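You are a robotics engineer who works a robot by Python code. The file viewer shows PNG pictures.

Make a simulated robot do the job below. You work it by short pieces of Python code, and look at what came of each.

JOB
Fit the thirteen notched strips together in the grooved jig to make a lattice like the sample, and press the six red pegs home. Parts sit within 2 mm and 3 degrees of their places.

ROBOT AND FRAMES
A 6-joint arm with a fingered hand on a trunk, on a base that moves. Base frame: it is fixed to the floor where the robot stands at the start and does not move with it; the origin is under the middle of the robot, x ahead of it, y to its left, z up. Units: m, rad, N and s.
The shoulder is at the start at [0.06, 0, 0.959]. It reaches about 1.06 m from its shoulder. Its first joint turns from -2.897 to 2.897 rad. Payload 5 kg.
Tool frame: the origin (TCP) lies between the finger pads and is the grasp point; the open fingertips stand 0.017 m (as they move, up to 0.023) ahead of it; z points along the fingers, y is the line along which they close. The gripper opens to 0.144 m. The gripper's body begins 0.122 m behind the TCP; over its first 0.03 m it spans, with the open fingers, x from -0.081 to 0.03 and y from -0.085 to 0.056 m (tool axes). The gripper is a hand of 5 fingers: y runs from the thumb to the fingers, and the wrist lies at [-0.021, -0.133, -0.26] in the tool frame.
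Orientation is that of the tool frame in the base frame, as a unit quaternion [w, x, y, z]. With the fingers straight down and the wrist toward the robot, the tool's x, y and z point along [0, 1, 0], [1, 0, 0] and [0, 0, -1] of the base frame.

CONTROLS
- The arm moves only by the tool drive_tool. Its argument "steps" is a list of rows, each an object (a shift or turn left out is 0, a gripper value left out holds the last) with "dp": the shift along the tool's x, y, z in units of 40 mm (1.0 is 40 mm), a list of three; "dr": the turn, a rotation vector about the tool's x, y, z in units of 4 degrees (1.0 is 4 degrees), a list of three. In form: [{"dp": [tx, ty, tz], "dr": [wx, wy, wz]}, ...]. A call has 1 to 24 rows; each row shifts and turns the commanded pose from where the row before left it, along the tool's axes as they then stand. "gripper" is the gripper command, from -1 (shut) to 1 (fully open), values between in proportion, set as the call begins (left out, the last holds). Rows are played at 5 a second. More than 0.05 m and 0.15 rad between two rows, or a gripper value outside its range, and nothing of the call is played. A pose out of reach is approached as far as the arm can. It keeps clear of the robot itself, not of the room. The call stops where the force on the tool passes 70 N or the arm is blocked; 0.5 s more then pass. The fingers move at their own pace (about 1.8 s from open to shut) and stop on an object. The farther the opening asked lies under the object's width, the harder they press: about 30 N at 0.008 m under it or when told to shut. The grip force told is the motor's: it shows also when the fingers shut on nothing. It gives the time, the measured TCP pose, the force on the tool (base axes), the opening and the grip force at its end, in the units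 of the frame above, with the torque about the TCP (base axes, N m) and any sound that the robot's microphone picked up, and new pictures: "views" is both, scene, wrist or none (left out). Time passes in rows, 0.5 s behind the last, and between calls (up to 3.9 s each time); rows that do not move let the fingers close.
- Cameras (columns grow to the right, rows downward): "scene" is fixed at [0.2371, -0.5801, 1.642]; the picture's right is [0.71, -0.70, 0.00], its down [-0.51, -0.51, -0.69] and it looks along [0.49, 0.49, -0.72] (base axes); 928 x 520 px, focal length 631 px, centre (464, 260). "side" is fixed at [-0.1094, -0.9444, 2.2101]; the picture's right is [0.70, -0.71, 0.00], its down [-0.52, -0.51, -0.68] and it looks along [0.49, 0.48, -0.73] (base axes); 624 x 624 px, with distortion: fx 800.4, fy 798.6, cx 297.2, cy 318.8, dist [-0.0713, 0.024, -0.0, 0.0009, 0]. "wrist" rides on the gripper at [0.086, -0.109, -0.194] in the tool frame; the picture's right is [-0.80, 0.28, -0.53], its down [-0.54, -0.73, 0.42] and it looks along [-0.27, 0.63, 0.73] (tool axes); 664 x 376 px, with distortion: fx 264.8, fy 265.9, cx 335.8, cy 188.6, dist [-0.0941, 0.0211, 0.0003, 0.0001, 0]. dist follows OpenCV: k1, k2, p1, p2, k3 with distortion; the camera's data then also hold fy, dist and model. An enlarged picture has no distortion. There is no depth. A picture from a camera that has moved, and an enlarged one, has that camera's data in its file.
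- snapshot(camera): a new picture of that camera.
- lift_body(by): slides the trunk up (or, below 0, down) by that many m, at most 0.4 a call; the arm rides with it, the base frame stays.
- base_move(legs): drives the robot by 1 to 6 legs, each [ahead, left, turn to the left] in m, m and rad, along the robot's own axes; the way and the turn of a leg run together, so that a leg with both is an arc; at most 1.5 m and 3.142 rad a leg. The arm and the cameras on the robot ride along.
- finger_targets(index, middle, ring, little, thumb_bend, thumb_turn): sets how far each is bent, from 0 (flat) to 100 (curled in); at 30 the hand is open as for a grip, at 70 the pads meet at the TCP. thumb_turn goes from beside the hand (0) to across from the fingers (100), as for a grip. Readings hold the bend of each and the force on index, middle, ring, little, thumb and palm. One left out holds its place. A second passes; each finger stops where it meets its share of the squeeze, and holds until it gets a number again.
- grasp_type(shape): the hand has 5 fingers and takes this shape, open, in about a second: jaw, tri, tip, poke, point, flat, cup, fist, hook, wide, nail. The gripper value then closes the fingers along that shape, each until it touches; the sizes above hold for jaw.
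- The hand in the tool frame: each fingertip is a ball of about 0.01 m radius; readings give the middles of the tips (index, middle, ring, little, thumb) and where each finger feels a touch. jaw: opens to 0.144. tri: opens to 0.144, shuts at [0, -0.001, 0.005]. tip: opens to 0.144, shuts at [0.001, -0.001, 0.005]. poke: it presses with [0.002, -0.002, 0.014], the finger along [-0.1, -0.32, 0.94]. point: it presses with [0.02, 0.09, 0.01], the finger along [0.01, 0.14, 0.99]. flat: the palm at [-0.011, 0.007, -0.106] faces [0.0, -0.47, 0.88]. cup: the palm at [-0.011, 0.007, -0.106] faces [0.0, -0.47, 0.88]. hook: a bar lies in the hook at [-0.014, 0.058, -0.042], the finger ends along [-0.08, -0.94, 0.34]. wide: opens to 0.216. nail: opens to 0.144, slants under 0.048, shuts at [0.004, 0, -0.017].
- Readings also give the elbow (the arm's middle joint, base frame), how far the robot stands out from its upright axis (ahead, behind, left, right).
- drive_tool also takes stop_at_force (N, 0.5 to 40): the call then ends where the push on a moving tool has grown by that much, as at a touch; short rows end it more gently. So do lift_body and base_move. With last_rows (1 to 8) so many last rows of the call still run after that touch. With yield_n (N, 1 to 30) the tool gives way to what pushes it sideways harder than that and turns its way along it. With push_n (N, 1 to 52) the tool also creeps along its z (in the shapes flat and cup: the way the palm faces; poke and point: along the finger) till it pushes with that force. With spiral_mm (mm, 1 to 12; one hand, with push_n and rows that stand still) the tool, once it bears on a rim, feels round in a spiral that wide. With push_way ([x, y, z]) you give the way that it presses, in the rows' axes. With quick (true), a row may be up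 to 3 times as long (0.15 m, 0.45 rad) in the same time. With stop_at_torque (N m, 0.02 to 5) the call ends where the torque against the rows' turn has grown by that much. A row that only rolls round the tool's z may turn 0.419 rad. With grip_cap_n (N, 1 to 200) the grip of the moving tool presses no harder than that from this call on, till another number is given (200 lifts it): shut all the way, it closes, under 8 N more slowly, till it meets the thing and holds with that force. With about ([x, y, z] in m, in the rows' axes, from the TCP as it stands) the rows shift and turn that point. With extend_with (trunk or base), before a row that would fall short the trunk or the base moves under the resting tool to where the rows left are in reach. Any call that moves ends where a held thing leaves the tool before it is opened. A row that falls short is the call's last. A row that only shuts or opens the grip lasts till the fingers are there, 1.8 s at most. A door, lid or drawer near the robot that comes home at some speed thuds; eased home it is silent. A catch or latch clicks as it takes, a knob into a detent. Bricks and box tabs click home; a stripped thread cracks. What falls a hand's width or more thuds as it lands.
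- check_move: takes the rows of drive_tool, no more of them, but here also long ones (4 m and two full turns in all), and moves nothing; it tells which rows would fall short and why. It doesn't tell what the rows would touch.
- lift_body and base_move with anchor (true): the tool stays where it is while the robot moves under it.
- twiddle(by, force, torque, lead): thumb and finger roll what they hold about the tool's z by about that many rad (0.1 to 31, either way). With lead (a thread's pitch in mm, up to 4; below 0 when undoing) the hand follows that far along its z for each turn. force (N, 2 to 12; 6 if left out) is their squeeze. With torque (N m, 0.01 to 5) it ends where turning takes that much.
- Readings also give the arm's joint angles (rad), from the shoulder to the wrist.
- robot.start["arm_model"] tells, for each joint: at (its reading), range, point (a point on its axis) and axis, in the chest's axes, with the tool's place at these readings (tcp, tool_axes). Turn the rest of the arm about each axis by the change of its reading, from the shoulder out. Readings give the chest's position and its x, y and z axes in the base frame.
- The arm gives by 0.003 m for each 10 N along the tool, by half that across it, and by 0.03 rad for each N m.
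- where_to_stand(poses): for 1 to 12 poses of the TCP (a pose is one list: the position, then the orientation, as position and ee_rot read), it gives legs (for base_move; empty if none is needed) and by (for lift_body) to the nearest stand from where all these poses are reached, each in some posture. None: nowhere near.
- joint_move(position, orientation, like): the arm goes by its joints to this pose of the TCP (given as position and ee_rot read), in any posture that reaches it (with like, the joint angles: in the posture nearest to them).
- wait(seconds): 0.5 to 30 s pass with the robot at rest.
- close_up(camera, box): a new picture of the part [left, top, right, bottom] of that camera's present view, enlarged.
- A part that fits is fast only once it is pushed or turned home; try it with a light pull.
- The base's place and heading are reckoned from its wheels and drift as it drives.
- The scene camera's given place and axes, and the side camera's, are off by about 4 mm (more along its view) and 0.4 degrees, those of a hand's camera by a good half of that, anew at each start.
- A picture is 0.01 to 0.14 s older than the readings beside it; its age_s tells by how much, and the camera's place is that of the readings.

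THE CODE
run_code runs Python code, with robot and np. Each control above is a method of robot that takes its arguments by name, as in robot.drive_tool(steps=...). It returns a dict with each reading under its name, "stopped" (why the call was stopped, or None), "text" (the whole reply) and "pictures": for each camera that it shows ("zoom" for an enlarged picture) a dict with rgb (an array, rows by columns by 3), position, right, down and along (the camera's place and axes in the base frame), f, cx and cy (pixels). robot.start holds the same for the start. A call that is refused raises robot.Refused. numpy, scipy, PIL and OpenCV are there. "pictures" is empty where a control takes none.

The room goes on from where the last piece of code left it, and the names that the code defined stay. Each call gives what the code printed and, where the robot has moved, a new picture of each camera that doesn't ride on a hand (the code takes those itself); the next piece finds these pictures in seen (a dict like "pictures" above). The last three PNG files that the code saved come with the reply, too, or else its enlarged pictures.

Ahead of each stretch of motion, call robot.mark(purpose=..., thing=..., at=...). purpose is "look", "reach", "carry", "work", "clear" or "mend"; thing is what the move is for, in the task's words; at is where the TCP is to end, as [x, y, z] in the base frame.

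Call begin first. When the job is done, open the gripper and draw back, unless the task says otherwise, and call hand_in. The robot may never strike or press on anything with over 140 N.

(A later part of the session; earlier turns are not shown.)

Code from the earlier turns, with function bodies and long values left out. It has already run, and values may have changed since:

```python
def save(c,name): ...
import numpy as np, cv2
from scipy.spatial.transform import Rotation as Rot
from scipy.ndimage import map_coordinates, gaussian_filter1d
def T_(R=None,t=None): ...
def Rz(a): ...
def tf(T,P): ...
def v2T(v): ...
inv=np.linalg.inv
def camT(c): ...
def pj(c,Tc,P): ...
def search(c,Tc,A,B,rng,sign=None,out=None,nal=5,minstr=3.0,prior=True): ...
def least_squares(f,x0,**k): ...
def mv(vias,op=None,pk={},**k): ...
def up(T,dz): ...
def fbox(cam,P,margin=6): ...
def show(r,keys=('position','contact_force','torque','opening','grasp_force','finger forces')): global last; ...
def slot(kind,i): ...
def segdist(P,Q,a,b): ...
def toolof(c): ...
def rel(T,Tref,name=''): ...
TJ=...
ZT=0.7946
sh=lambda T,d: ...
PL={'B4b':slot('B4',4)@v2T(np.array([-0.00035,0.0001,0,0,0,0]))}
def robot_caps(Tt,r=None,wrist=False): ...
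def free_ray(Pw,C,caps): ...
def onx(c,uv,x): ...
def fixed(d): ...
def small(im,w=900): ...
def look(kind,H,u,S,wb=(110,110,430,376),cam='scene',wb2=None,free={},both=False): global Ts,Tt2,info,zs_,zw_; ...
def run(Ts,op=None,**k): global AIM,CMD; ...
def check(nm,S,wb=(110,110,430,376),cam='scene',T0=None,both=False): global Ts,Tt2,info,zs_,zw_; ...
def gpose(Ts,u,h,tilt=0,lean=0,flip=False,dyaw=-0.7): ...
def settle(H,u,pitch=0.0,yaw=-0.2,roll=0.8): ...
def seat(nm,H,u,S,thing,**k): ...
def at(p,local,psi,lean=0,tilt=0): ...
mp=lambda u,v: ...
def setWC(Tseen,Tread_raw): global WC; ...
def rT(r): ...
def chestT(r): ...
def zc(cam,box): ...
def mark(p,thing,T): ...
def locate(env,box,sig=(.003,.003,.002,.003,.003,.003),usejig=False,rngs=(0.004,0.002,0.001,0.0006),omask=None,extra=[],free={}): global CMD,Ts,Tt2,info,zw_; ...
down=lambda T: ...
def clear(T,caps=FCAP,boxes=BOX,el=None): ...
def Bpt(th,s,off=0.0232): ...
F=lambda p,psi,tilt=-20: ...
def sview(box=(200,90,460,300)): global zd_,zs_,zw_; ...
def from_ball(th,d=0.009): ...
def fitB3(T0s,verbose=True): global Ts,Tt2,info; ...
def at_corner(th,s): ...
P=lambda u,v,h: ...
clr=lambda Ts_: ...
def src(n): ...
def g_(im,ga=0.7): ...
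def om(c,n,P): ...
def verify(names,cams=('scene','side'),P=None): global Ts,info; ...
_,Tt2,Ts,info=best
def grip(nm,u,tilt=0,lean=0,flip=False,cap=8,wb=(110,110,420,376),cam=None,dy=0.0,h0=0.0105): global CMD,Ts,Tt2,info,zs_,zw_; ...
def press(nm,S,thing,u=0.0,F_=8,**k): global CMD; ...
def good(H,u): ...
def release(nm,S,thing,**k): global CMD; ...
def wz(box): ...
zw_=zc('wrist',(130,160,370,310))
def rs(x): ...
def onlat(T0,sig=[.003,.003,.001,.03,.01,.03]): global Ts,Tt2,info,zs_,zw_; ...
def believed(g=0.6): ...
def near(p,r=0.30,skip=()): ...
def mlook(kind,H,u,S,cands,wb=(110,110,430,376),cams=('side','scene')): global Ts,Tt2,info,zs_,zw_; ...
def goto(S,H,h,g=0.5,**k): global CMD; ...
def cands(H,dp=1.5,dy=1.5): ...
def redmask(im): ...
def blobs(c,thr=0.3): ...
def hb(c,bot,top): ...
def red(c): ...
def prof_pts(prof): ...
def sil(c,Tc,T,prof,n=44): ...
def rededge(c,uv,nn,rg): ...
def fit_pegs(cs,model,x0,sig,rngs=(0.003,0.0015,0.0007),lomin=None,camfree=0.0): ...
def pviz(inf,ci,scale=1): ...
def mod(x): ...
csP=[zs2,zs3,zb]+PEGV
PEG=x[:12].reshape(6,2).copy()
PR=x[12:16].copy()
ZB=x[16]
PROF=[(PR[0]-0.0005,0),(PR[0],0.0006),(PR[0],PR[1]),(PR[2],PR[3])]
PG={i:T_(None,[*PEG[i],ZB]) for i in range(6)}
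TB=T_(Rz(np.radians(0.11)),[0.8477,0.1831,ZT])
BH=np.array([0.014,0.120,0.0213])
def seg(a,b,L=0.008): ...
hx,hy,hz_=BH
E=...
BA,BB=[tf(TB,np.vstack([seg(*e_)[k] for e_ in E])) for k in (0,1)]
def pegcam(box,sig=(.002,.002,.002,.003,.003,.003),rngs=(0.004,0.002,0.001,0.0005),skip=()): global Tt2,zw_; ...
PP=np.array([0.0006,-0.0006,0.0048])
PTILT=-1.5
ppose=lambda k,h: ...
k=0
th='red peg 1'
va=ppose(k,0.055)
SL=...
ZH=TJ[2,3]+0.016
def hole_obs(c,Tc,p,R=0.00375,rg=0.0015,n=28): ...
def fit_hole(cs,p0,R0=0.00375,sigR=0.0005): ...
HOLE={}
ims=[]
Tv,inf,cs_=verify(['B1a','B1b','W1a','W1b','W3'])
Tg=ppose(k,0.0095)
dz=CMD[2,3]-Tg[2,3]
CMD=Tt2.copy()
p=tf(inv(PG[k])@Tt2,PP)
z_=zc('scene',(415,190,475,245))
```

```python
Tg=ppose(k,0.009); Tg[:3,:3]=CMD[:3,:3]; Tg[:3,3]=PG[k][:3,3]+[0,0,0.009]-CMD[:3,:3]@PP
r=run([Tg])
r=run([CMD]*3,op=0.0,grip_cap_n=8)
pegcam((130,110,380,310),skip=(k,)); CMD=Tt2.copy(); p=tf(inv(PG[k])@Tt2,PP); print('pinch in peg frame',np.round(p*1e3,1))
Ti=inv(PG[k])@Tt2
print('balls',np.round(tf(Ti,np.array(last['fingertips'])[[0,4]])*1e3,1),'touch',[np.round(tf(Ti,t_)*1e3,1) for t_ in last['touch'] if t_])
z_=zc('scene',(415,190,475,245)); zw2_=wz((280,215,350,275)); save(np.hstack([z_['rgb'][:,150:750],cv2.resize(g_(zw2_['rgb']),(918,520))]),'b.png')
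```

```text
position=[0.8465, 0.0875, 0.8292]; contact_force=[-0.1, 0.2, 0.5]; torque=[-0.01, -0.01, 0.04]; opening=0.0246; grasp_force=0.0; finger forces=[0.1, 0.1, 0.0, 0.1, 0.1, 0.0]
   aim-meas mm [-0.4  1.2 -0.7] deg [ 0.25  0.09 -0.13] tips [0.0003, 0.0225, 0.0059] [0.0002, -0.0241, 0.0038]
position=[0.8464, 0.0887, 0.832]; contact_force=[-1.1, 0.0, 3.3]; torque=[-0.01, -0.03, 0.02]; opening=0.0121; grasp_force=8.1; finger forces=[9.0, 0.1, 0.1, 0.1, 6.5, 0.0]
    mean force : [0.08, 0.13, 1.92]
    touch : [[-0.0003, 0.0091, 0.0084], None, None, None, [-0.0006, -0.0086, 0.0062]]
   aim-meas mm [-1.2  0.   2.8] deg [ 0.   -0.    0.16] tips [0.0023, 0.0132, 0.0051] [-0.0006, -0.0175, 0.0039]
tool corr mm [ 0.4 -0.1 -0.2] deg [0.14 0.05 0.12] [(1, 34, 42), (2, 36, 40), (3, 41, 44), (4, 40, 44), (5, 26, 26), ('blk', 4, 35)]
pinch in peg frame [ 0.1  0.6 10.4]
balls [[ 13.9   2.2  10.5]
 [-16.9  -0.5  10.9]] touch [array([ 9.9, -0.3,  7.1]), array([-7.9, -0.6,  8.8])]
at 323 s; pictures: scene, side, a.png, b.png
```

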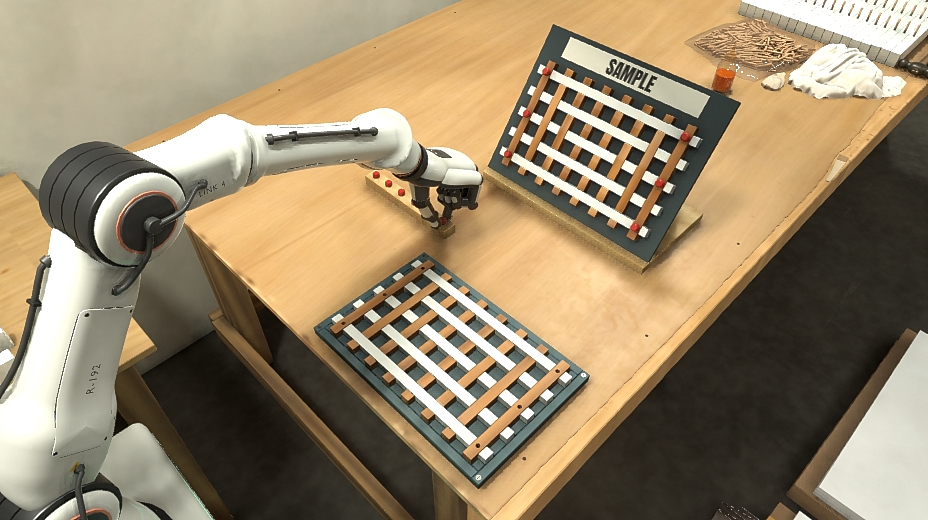

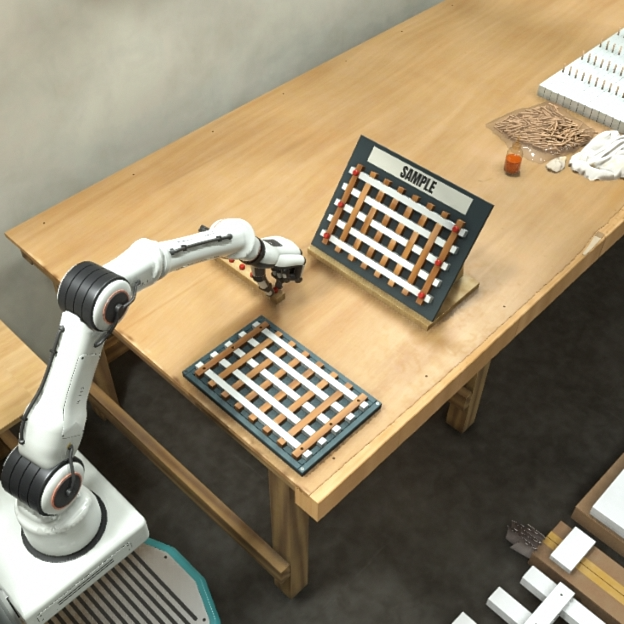

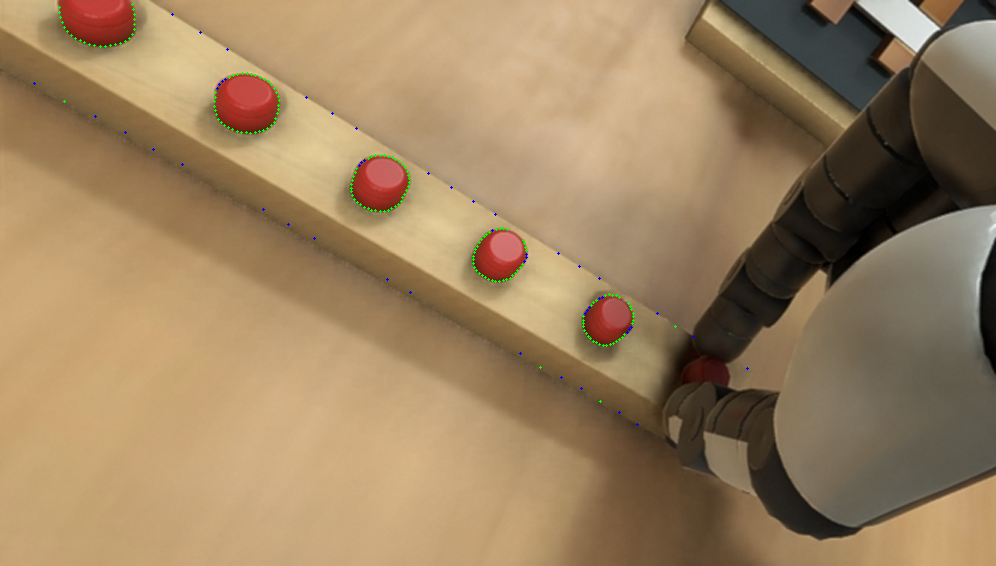

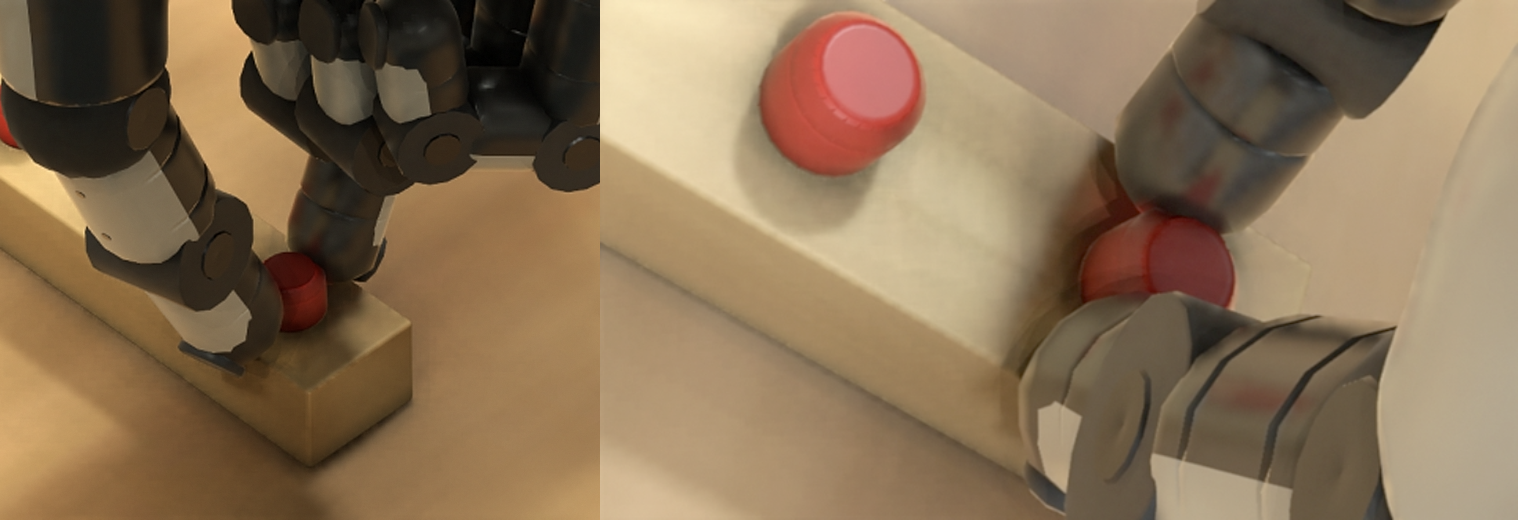

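```python
mark('carry',th,at(HOLE[7,4]+[0,0,0.013],PP,0,0,PTILT))
r=run([up(CMD,d_) for d_ in (0.003,0.007,0.0105)])
pegcam((130,110,380,310),skip=(k,)); CMD=Tt2.copy(); Ti=inv(PG[k])@Tt2
print('balls',np.round(tf(Ti,np.array(last['fingertips'])[[0,4]])*1e3,1),'touch',[np.round(tf(Ti,t_)*1e3,1) for t_ in last['touch'] if t_])
z_=zc('scene',(422,195,467,240)); zw2_=wz((280,215,350,275)); save(np.hstack([g_(z_['rgb'][:,150:750]),cv2.resize(g_(zw2_['rgb']),(918,520))]),'b.png')
```

```text
position=[0.8455, 0.0863, 0.8412]; contact_force=[0.5, 0.0, 0.1]; torque=[-0.01, -0.04, 0.06]; opening=0.0133; grasp_force=3.7; finger forces=[2.7, 0.0, 0.0, 0.0, 2.8, 0.0]
    touch : [[-0.0004, 0.0071, 0.0072], None, None, None, [0.0001, -0.0078, 0.0057]]
   aim-meas mm [ 1.4  2.3 -0.6] deg [ 0.12  0.19 -0.02] tips [0.0011, 0.0151, 0.0059] [0.0014, -0.0174, 0.0045]
tool corr mm [-0.2 -1.1  0.4] deg [0.09 0.11 0.08] [(1, 39, 44), (2, 35, 42), (3, 42, 44), (4, 43, 44), (5, 44, 44), ('blk', 1, 30)]
balls [[ 15.6   0.5  19.6]
 [-16.9   1.   20.1]] touch [array([ 7.6, -1. , 18.1]), array([-7.3, -0.4, 19.2])]
at 324 s; pictures: scene, side, a.png, b.png
```

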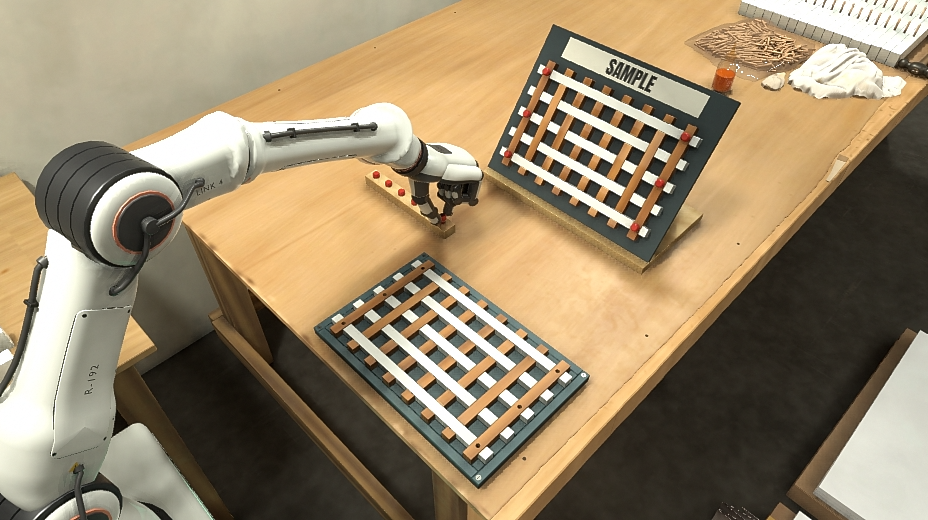

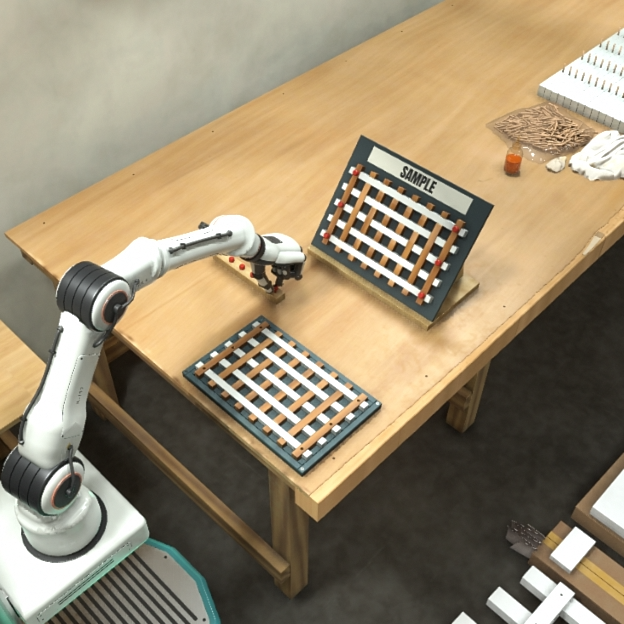

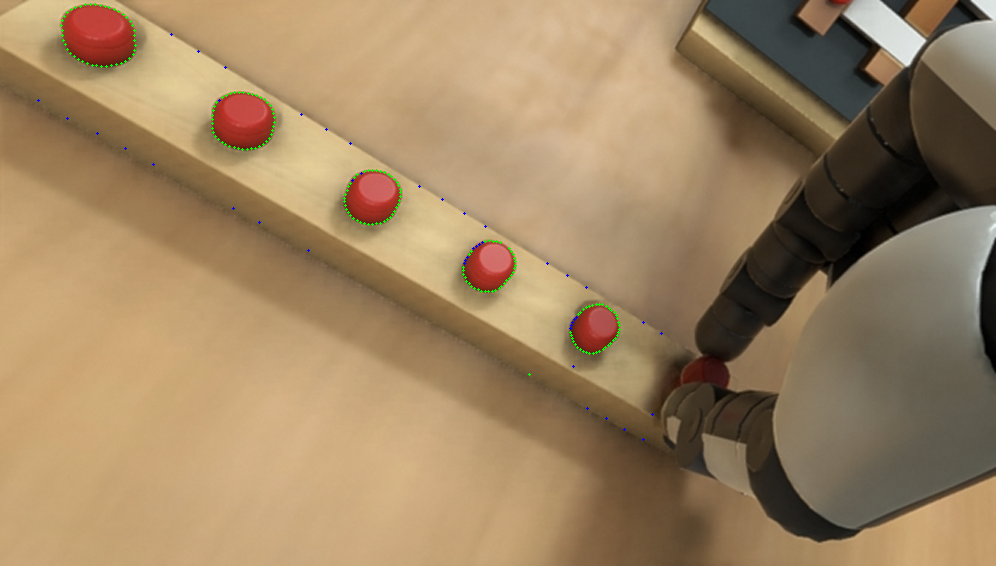

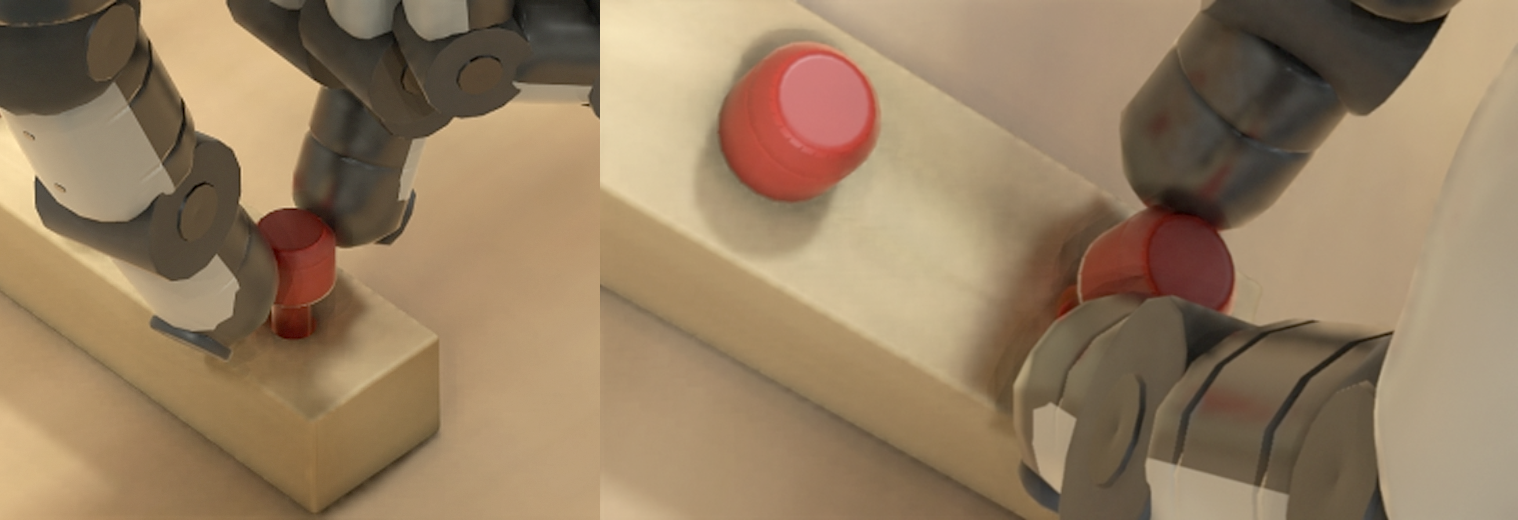

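```python
def pbox(cam,p,m=0.022): return fbox(cam,np.array([p+[dx,dy,dz_] for dx in(-m*.7,m*.7) for dy in(-m*.7,m*.7) for dz_ in (-m*.6,m*.6)]),2)
WPB=(285,225,340,272)
cs=[wz(WPB),zc('scene',pbox('scene',PG[k][:3,3]+[0,0,0.01])),zc('side',pbox('side',PG[k][:3,3]+[0,0,0.01]))]
T0=up(PG[k],0.0093)
x,inf=fit_pegs(cs,lambda x:[(T0@v2T(np.r_[x,0]),PROF)],np.zeros(5),[.0005,.0005,.002,.02,.02],rngs=(0.002,0.001,0.0006))
print(np.round(x[:3]*1e3,2),np.round(np.degrees(x[3:]),1),[(o[0],int((np.abs(e)<0.00025).sum()),len(e)) for o,e in zip(inf['obs'],inf['e'])])
Hp=inv(Tt2)@T0@v2T(np.r_[x,0]); print('head base in hand',Hp[:3,3]*1e3,'axis',Hp[:3,2])
def mos(inf): return np.hstack([cv2.resize(g_(pviz(inf,i)),(int(460*inf['cs'][i]['rgb'].shape[1]/inf['cs'][i]['rgb'].shape[0]),460)) for i in range(len(inf['cs']))])
save(mos(inf),'c.png')
hk=(7,4); Sp=T_(None,HOLE[hk]); Hn=inv(Tt2)@T_(None,(Tt2@Hp)[:3,3]); Tp=Sp@inv(Hn)
a_=up(CMD,0.02); b_=up(CMD,0.036); b_[:3,3]+=[-0.006,-0.004,0]; c_=up(Tp,0.037); c_[:3,3]+=[0.012,0.007,0]
r=mv([a_,b_,c_,up(Tp,0.027)],pk=dict(step=0.022,blend=0.008))
locate(PL,(60,140,400,376),sig=(.002,.002,.002,.003,.003,.003),usejig=True); CMD=Tt2.copy()
pp=(Tt2@Hp)[:3,3]; print('head base over the hole',(pp-HOLE[hk])*1e3)
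cs=[wz((275,225,345,285)),zc('scene',pbox('scene',pp-[0,0,0.01],0.026)),zc('side',pbox('side',pp-[0,0,0.01],0.026))]
save(np.hstack([cv2.resize(g_(c['rgb']),(int(460*c['rgb'].shape[1]/c['rgb'].shape[0]),460)) for c in cs]),'b.png')
```

```text
[-0.51 -0.33  0.91] [-0.3  0.7] [(0, 12, 14), (1, 28, 28), (2, 25, 28)]
head base in hand [ 0.2245 -1.2473 14.8347] axis [ 0.0021  0.0378 -0.9993]
position=[0.7353, 0.0215, 0.8636]; contact_force=[-0.5, -0.1, -0.3]; torque=[-0.02, -0.04, 0.01]; opening=0.011; grasp_force=3.8; finger forces=[2.8, 0.0, 0.1, 0.1, 2.9, 0.0]
    touch : [[-0.0007, 0.0075, 0.0071], None, None, None, [-0.0002, -0.0079, 0.0063]]
   aim-meas mm [-0.7  0.9 -0.5] deg [ 0.21  0.07 -0.15] tips [0.0027, 0.0145, 0.0061] [-0.0001, -0.0171, 0.0039]
tool corr mm [0.2 0.7 1. ] deg [ 0.02 -0.12  0.13] wr:B4b 12/16 wr:B4a 12/21 wr:W3 23/29 wr:B3b 6/13 wr:W2b 46/56 wr:B2a 11/18 wr:W1b 20/28 wr:B1a 19/27 wr:jig 3/26
head base over the hole [ 0.6884  0.2895 25.2997]
at 326 s; pictures: scene, side, a.png
```

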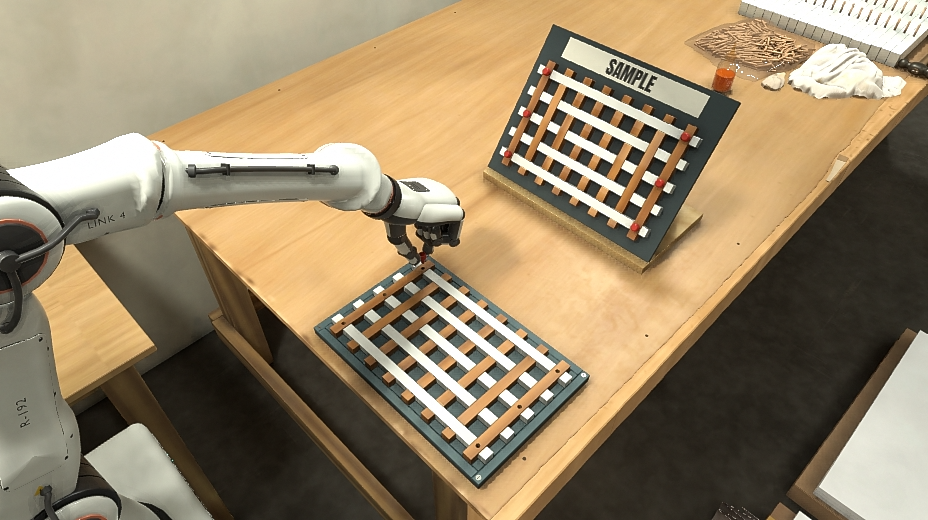

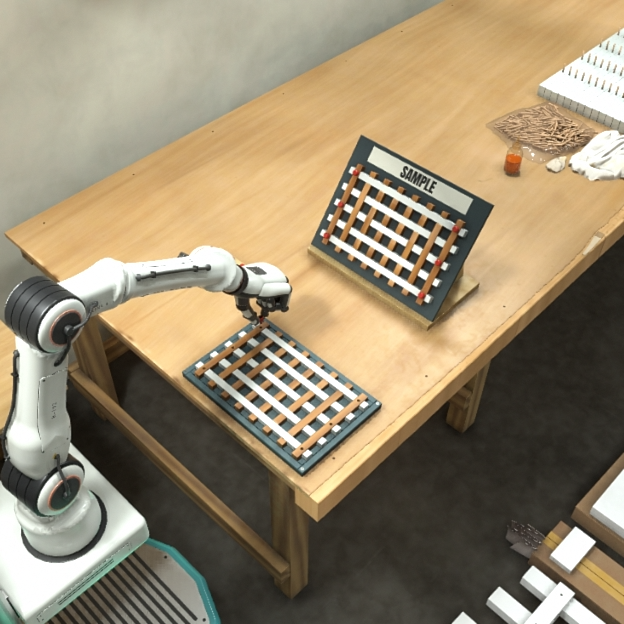

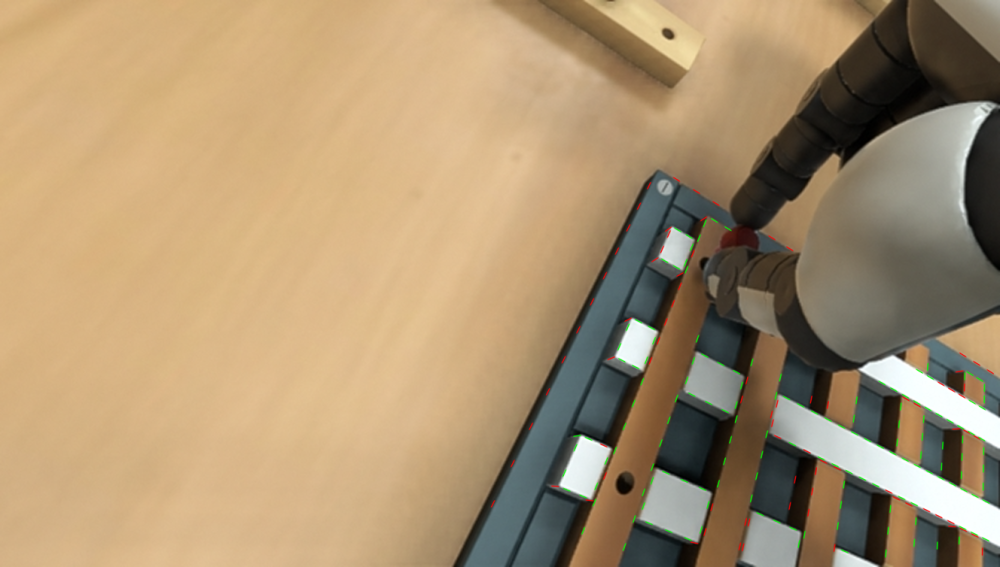

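```python
def crop_sq(im):
    h,w=im.shape[:2]; s=min(h,w); return im[(h-s)//2:(h-s)//2+s,(w-s)//2:(w-s)//2+s]
def row3(ims,n=500): return np.hstack([cv2.resize(g_(crop_sq(i)),(n,n),interpolation=cv2.INTER_CUBIC) for i in ims])
save(row3([c['rgb'] for c in cs],520),'b.png'); print([c['f']/np.linalg.norm(camT(c)[:3,3]-pp)*1e-3 for c in cs])
```

```text
[np.float64(6.524072989512943), np.float64(7.784777342863407), np.float64(6.378022477543151)]
at 326 s; pictures: b.png
```

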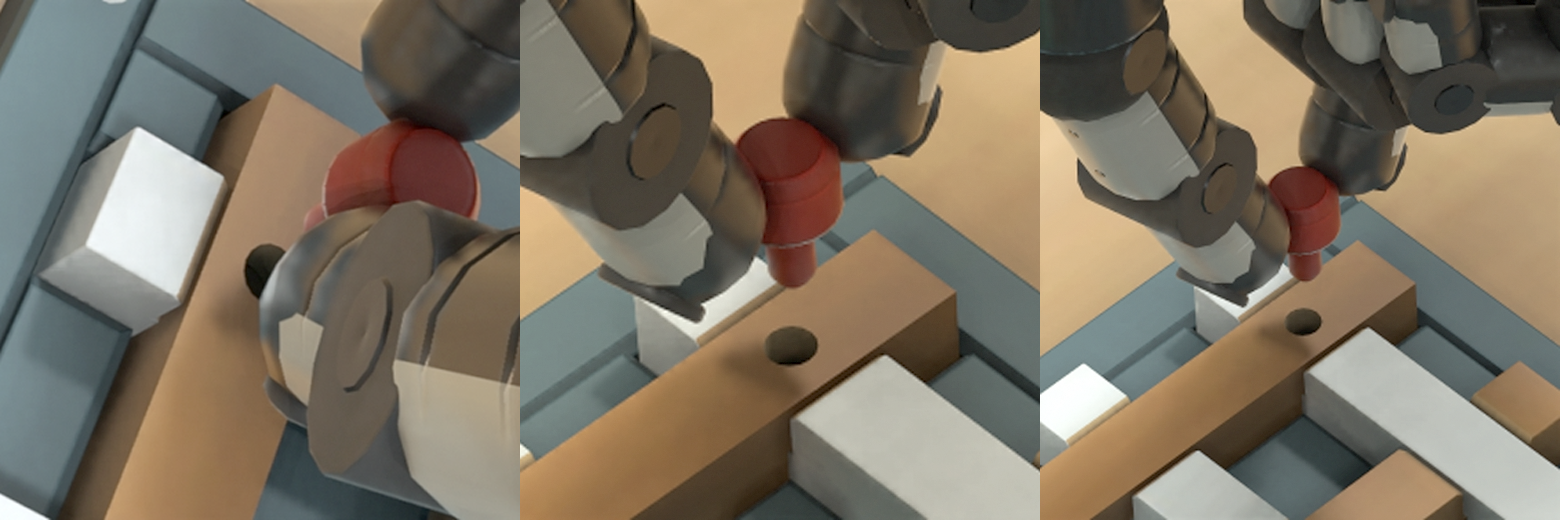

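```python
T0=Tt2@Hp
def shank(rs,L,rt,lt): return [(rs,-0.004),(rs,-L+lt),(rt,-L)]
best=None
for L0 in (0.012,0.014,0.016):
    x,inf=fit_pegs(cs,lambda x:[(T0@v2T(np.r_[x[:5],0]),PROF),(T0@v2T(np.r_[x[:5],0]),shank(*x[5:]))],np.r_[np.zeros(5),0.0033,L0,0.0022,0.002],[.001,.001,.001,.05,.05,.0005,.002,.0007,.001],rngs=(0.002,0.001,0.0006))
    print(np.round(x[:3]*1e3,2),np.round(np.degrees(x[3:5]),1),np.round(x[5:]*1e3,2),[(o[0],o[1],int((np.abs(e)<0.00025).sum()),len(e)) for o,e in zip(inf['obs'],inf['e'])])
    sc=sum(int((np.abs(e)<0.00025).sum()) for e in inf['e'])
    if best is None or sc>best[0]: best=(sc,x,inf)
_,x,inf=best; save(row3([pviz(inf,i,2) for i in range(3)],520),'b.png')
Tpg=T0@v2T(np.r_[x[:5],0]); SHK=shank(*x[5:]); LS=x[6]
print('tip to hole',(tf(Tpg,[0,0,-LS])-HOLE[hk])*1e3,'axis',np.degrees(Tpg[:2,2]))
for c in cs[1:]: print((fit_hole([c],HOLE[hk])[0]-HOLE[hk])*1e3)
```

```text
[ 0.4  -0.13 -0.28] [-2.9  0.2] [ 3.32 11.93  2.33  2.  ] [(0, 0, 11, 13), (1, 0, 24, 24), (1, 1, 8, 9), (2, 0, 17, 22), (2, 1, 4, 8)]
[ 0.34 -0.06 -0.26] [-2.1  0.3] [ 3.18 12.32  2.    1.84] [(0, 0, 12, 14), (1, 0, 24, 24), (1, 1, 8, 9), (2, 0, 19, 22), (2, 1, 1, 6)]
[ 0.42 -0.01 -0.18] [-1.1 -0.9] [ 3.16 12.93  1.66  2.08] [(0, 0, 10, 12), (1, 0, 23, 24), (1, 1, 7, 8), (2, 0, 18, 23), (2, 1, 4, 6)]
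tip to hole [ 0.9406 -0.5403 13.113 ] axis [0.7126 3.334 ]
[-0.004  -0.0172  0.    ]
[0.0177 0.0291 0.    ]
at 326 s; pictures: b.png
```

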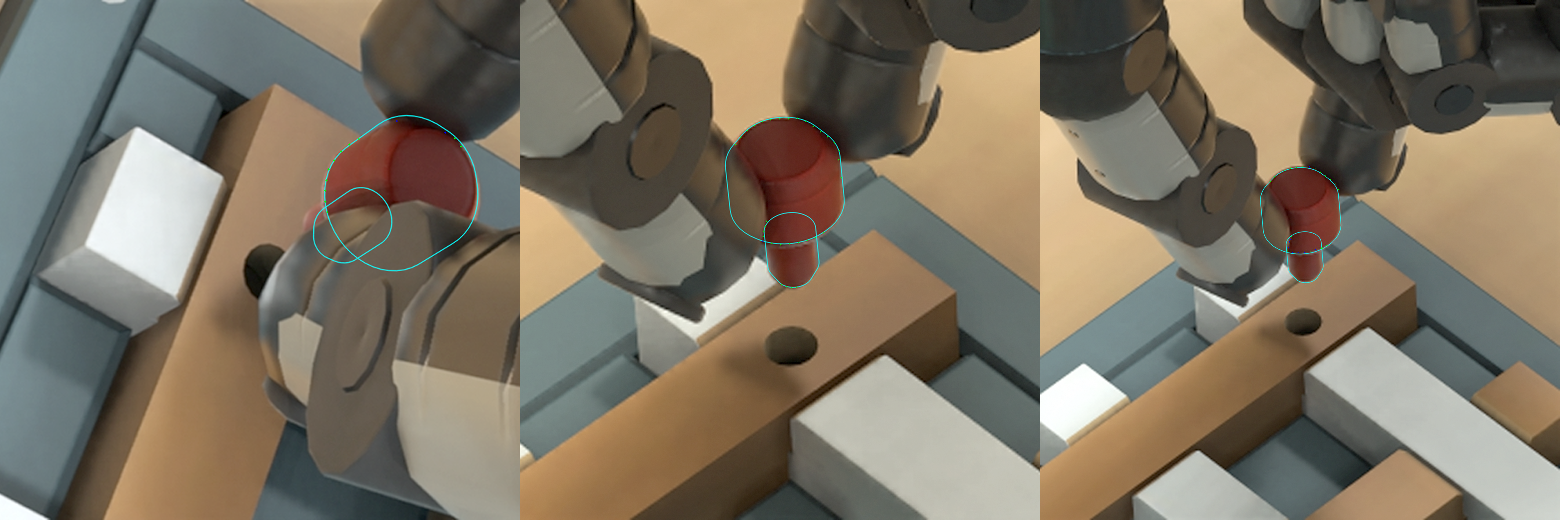

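```python
def red(c):
    if 'red2' not in c:
        im=cv2.GaussianBlur(c['rgb'].astype(np.float32),(0,0),0.8); c['red2']=(im[...,0]-2*im[...,1]+im[...,2])/(im[...,0]+25)
    return c['red2']
def rededge(c,uv,nn,rg):
    s=np.arange(-rg-2,rg+2.01,0.25); Q=uv[:,None]+nn[:,None]*s[None,:,None]; v=map_coordinates(red(c),[Q[...,1],Q[...,0]],order=1,mode='nearest')
    g=-gaussian_filter1d(v,3,axis=1,order=1); j=g[:,8:-8].argmax(1)+8; ii=np.arange(len(uv))
    lo=v[ii,j+8]; hi=v[ii,j-8]
    ok=(hi>0.2)&(hi-lo>0.13)&(lo<0.25)&(j>8)&(j<len(s)-9)&(uv[:,0]>2)&(uv[:,1]>2)&(uv[:,0]<c['rgb'].shape[1]-3)&(uv[:,1]<c['rgb'].shape[0]-3)
    return uv+nn*s[j][:,None],ok,lo
# head shape again with this measure
x_,inf_=fit_pegs(csP,mod,np.r_[PEG.ravel(),PR,ZB],[.003]*12+[.001,.002,.001,.002,.002],rngs=(0.001,0.0006)); print(np.round((x_[:12].reshape(6,2)-PEG)*1e3,2).tolist(),np.round(x_[12:16]*1e3,2),(x_[16]-ZT)*1e3)
PR=x_[12:16].copy(); PROF=[(PR[0]-0.0005,0),(PR[0],0.0006),(PR[0],PR[1]),(PR[2],PR[3])]; ZB=x_[16]; PEG=x_[:12].reshape(6,2).copy(); PG={i:T_(None,[*PEG[i],ZB]) for i in range(1,6)}
best=None
for L0 in (0.013,0.0145,0.016):
    x,inf=fit_pegs(cs,lambda x:[(T0@v2T(np.r_[x[:5],0]),PROF),(T0@v2T(np.r_[x[:5],0]),shank(*x[5:]))],np.r_[np.zeros(5),0.0033,L0,0.002,0.002],[.001,.001,.001,.05,.05,.0005,.002,.0007,.001],rngs=(0.002,0.001,0.0006))
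    print(np.round(x[:3]*1e3,2),np.round(np.degrees(x[3:5]),1),np.round(x[5:]*1e3,2),[(o[0],o[1],int((np.abs(e)<0.00025).sum()),len(e)) for o,e in zip(inf['obs'],inf['e'])])
    sc=sum(int((np.abs(e)<0.00025).sum()) for e in inf['e'])
    if best is None or sc>best[0]: best=(sc,x,inf)
_,x,inf=best; save(row3([pviz(inf,i,2) for i in range(3)],520),'b.png'); save(row3([np.repeat((np.clip(red(c)*1.5+0.2,0,1)*255).astype(np.uint8)[...,None],3,2) for c in cs],520),'c.png')
Tpg=T0@v2T(np.r_[x[:5],0]); SHK=shank(*x[5:]); LS=x[6]
print('tip to hole',(tf(Tpg,[0,0,-LS])-HOLE[hk])*1e3,'axis',np.degrees(Tpg[:2,2]))
```

```text
[[0.0, -0.0], [-0.01, -0.01], [-0.01, -0.01], [-0.01, -0.01], [-0.0, 0.0], [-0.01, -0.0]] [ 7.31  7.95  5.65 10.47] 21.55699477158002
[ 0.59  0.17 -0.21] [ 0.6 -2.8] [ 3.04 13.39  2.02  1.94] [(0, 0, 19, 23), (0, 1, 7, 7), (1, 0, 29, 30), (1, 1, 17, 22), (2, 0, 21, 30), (2, 1, 19, 24)]
[ 0.59  0.17 -0.21] [ 0.6 -2.8] [ 3.03 13.49  1.95  2.03] [(0, 0, 19, 23), (0, 1, 7, 7), (1, 0, 29, 30), (1, 1, 17, 22), (2, 0, 21, 30), (2, 1, 18, 24)]
[ 0.58  0.16 -0.21] [ 0.6 -2.8] [ 3.03 13.48  1.99  2.09] [(0, 0, 19, 23), (0, 1, 6, 7), (1, 0, 29, 30), (1, 1, 17, 21), (2, 0, 21, 30), (2, 1, 19, 23)]
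tip to hole [ 1.7986  0.4971 11.703 ] axis [-2.2337 -0.1821]
at 326 s; pictures: b.png, c.png
```

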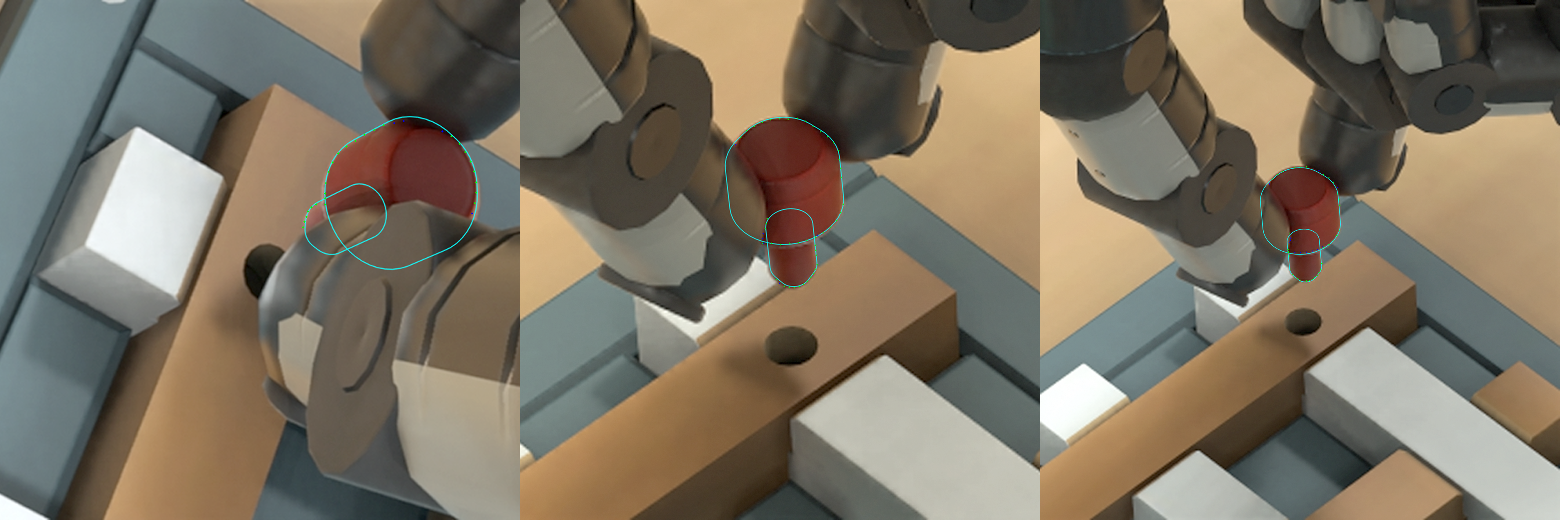

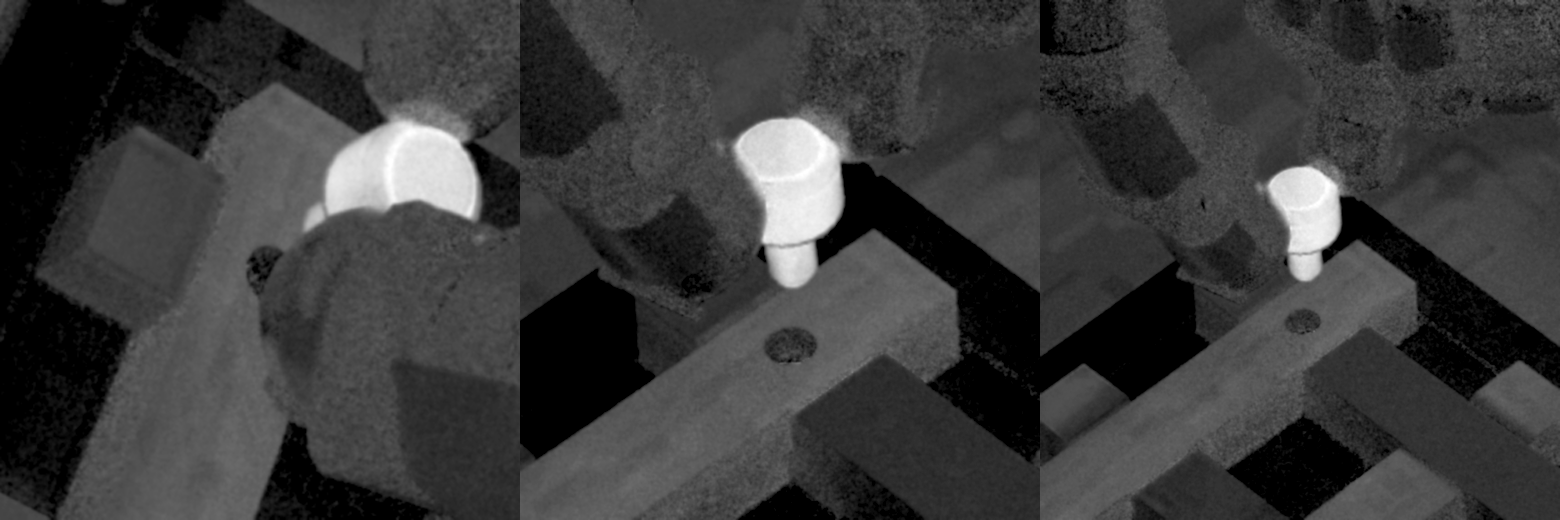

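```python
SHK=shank(0.00308,0.0135,0.002,0.002); LS=0.0135
def peglook(Hp,hk,box=(120,150,420,376),sig=(.001,.001,.001,.04,.04),cams=('scene','side'),shk=True):
    global cs,inf,Tpg
    locate(PL,box,sig=(.002,.002,.002,.003,.003,.003),usejig=False)
    T0=Tt2@Hp; pp=T0[:3,3]
    cs=[wz((275,225,345,285))]+[zc(cm,pbox(cm,pp-[0,0,0.004],0.024)) for cm in cams]
    def md(x):
        T=T0@v2T(np.r_[x,0]); dep=T[2,3]-ZH
        return [(T,PROF)]+([(T,SHK)] if shk and dep>LS-0.001 else [])
    keep=len(md(np.zeros(5))); 
    x,inf=fit_pegs(cs,lambda x:[(T0@v2T(np.r_[x,0]),p_) for p_ in (PROF,SHK)[:keep]],np.zeros(5),sig,rngs=(0.002,0.001,0.0006))
    Tpg=T0@v2T(np.r_[x,0]); save(row3([pviz(inf,i,2) for i in range(len(cs))],500),'b.png')
    print([(o[0],o[1],int((np.abs(e)<0.00025).sum()),len(e)) for o,e in zip(inf['obs'],inf['e'])])
    print('tip to hole',np.round((tf(Tpg,[0,0,-LS])-HOLE[hk])*1e3,2),'head base',np.round((Tpg[:3,3]-HOLE[hk])*1e3,2),'axis',np.round(np.degrees(Tpg[:2,2]),1))
    return inv(Tt2)@Tpg
def pegtarget(Hp,hk,h,T,g=0.6):
    """tool pose that puts the tip h over the hole; the peg's lean is taken out by the share g"""
    Tp_=T@Hp; w=np.cross(Tp_[:3,2],[0,0,1.]); R=Rot.from_rotvec(w*g).as_matrix()@T[:3,:3]
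    return T_(R,HOLE[hk]+[0,0,h]-R@tf(Hp,[0,0,-LS]))
Hp=inv(Tt2)@Tpg; CMD=believed(0.8)
T1=pegtarget(Hp,hk,0.002,CMD); dz=CMD[2,3]-T1[2,3]
r=run([up(T1,dz*f) for f in (0.75,0.35,0.08,0)],stop_at_force=2)
Hp=peglook(Hp,hk)
```

```text
seen-aim mm [0.3 0.6 1.7] deg [-0.13 -0.11  0.09]
position=[0.7338, 0.0193, 0.8537]; contact_force=[0.2, -0.1, -0.2]; torque=[0.04, -0.03, -0.05]; opening=0.011; grasp_force=3.5; finger forces=[2.9, 0.0, 0.1, 0.0, 2.9, 0.0]
    touch : [[0.0002, 0.0073, 0.007], None, None, None, [0.0004, -0.0077, 0.0068]]
   aim-meas mm [1.4 1.9 0.9] deg [ 0.05 -0.07  0.56] tips [0.0027, 0.0145, 0.0061] [-0.0001, -0.0171, 0.0039]
tool corr mm [-1.   0.5  1.5] deg [ 0.1  -0.16  0.24] wr:B4b 11/16 wr:B4a 11/20 wr:W3 19/29 wr:B3a 8/16 wr:B3b 6/13 wr:W2b 54/65 wr:B2a 13/17 wr:W1b 34/40 wr:B1a 20/26
[(0, 0, 19, 23), (0, 1, 0, 6), (1, 0, 30, 31), (1, 1, 25, 28), (2, 0, 27, 29), (2, 1, 19, 24)]
tip to hole [ 0.01 -1.14  2.01] head base [-0.03 -0.99 15.51] axis [-0.2  0.7]
at 327 s; pictures: scene, side, a.png, b.png
```

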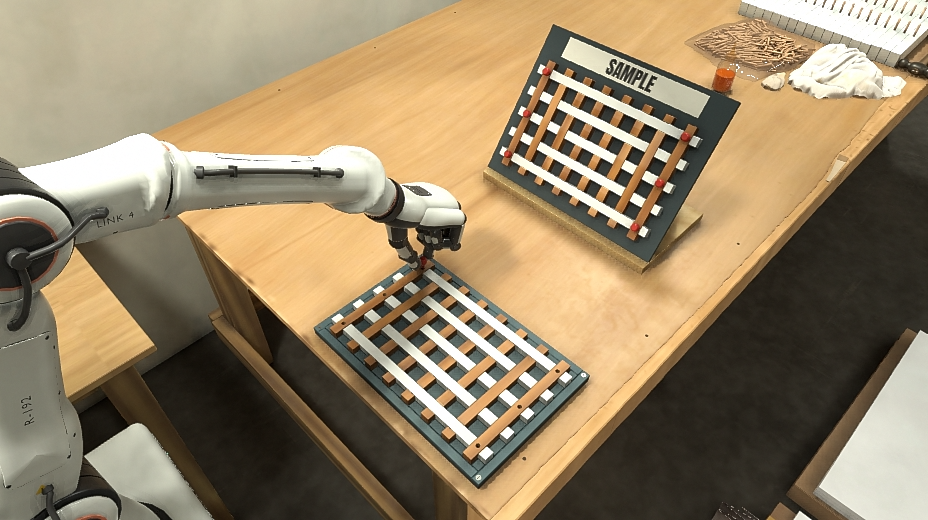

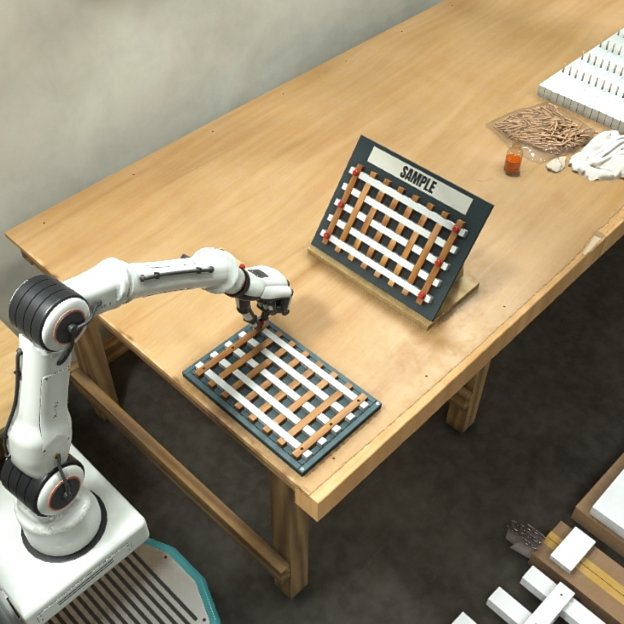

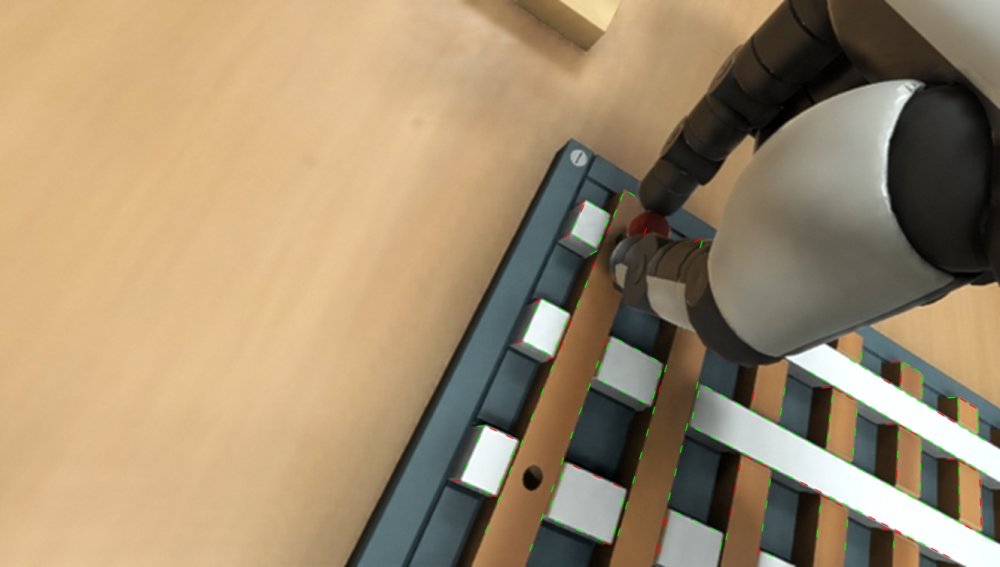

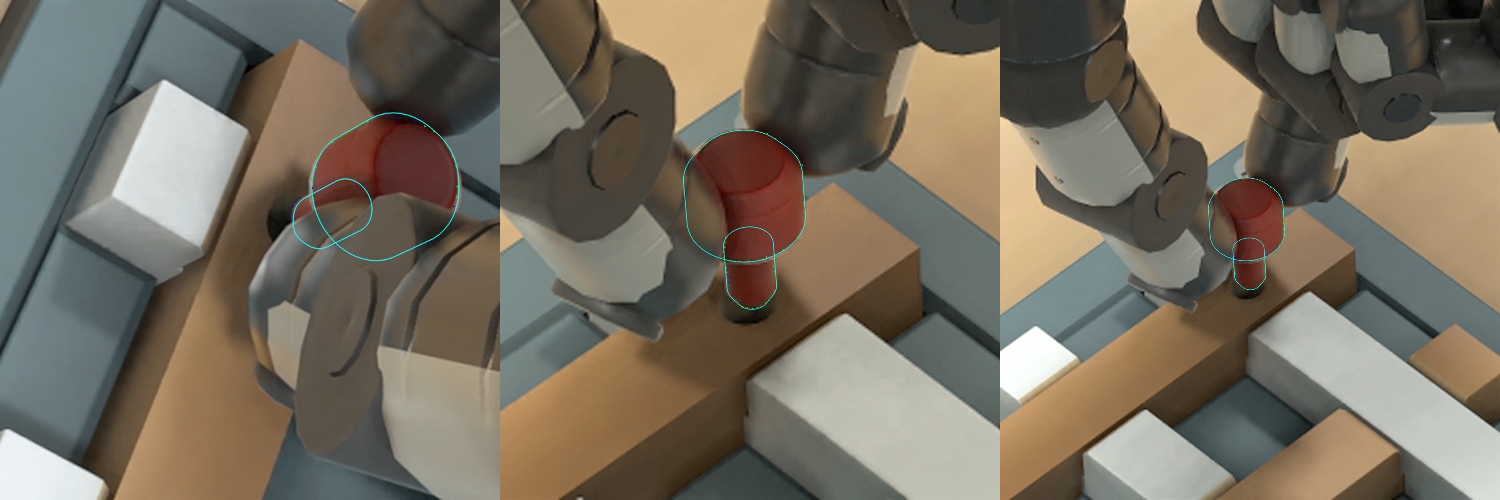

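```python
CMD=Tt2.copy(); T1=pegtarget(Hp,hk,0.0012,CMD,g=0.0); T1[1,3]-=0.0001
r=run([T1]+[up(T1,-d_) for d_ in (0.0015,0.004,0.007,0.010,0.012)],stop_at_force=2.5)
Hp=peglook(Hp,hk)
```

```text
STOP: stopped in row 6: the force on the tool changed by as much as was asked; the commanded pos; position=[0.7349, 0.0212, 0.8461]; contact_force=[0.3, 0.0, -0.9]; torque=[0.01, 0.0, 0.02]; opening=0.0117; grasp_force=4.6; finger forces=[4.6, 0.0, 0.0, 0.0, 4.2, 0.0]
    touch : [[0.0001, 0.0067, 0.0055], None, None, None, [-0.0014, -0.0074, 0.0057]]
   aim-meas mm [-0.5  1.4  6.5] deg [ 0.19 -0.09  0.26] tips [0.0009, 0.014, 0.0057] [-0.0001, -0.0171, 0.0039]
tool corr mm [0.6 0.2 1. ] deg [ 0.09 -0.03  0.13] wr:B4b 12/16 wr:B4a 11/20 wr:W3 21/27 wr:B3a 6/13 wr:B3b 7/12 wr:W2b 55/62 wr:B2a 11/15 wr:W1b 30/39 wr:B1a 15/24
[(0, 0, 23, 24), (1, 0, 30, 32), (2, 0, 28, 30)]
tip to hole [-0.57  0.18 -4.1 ] head base [-0.29 -0.14  9.39] axis [ 1.2 -1.4]
at 329 s; pictures: scene, side, a.png, b.png
```

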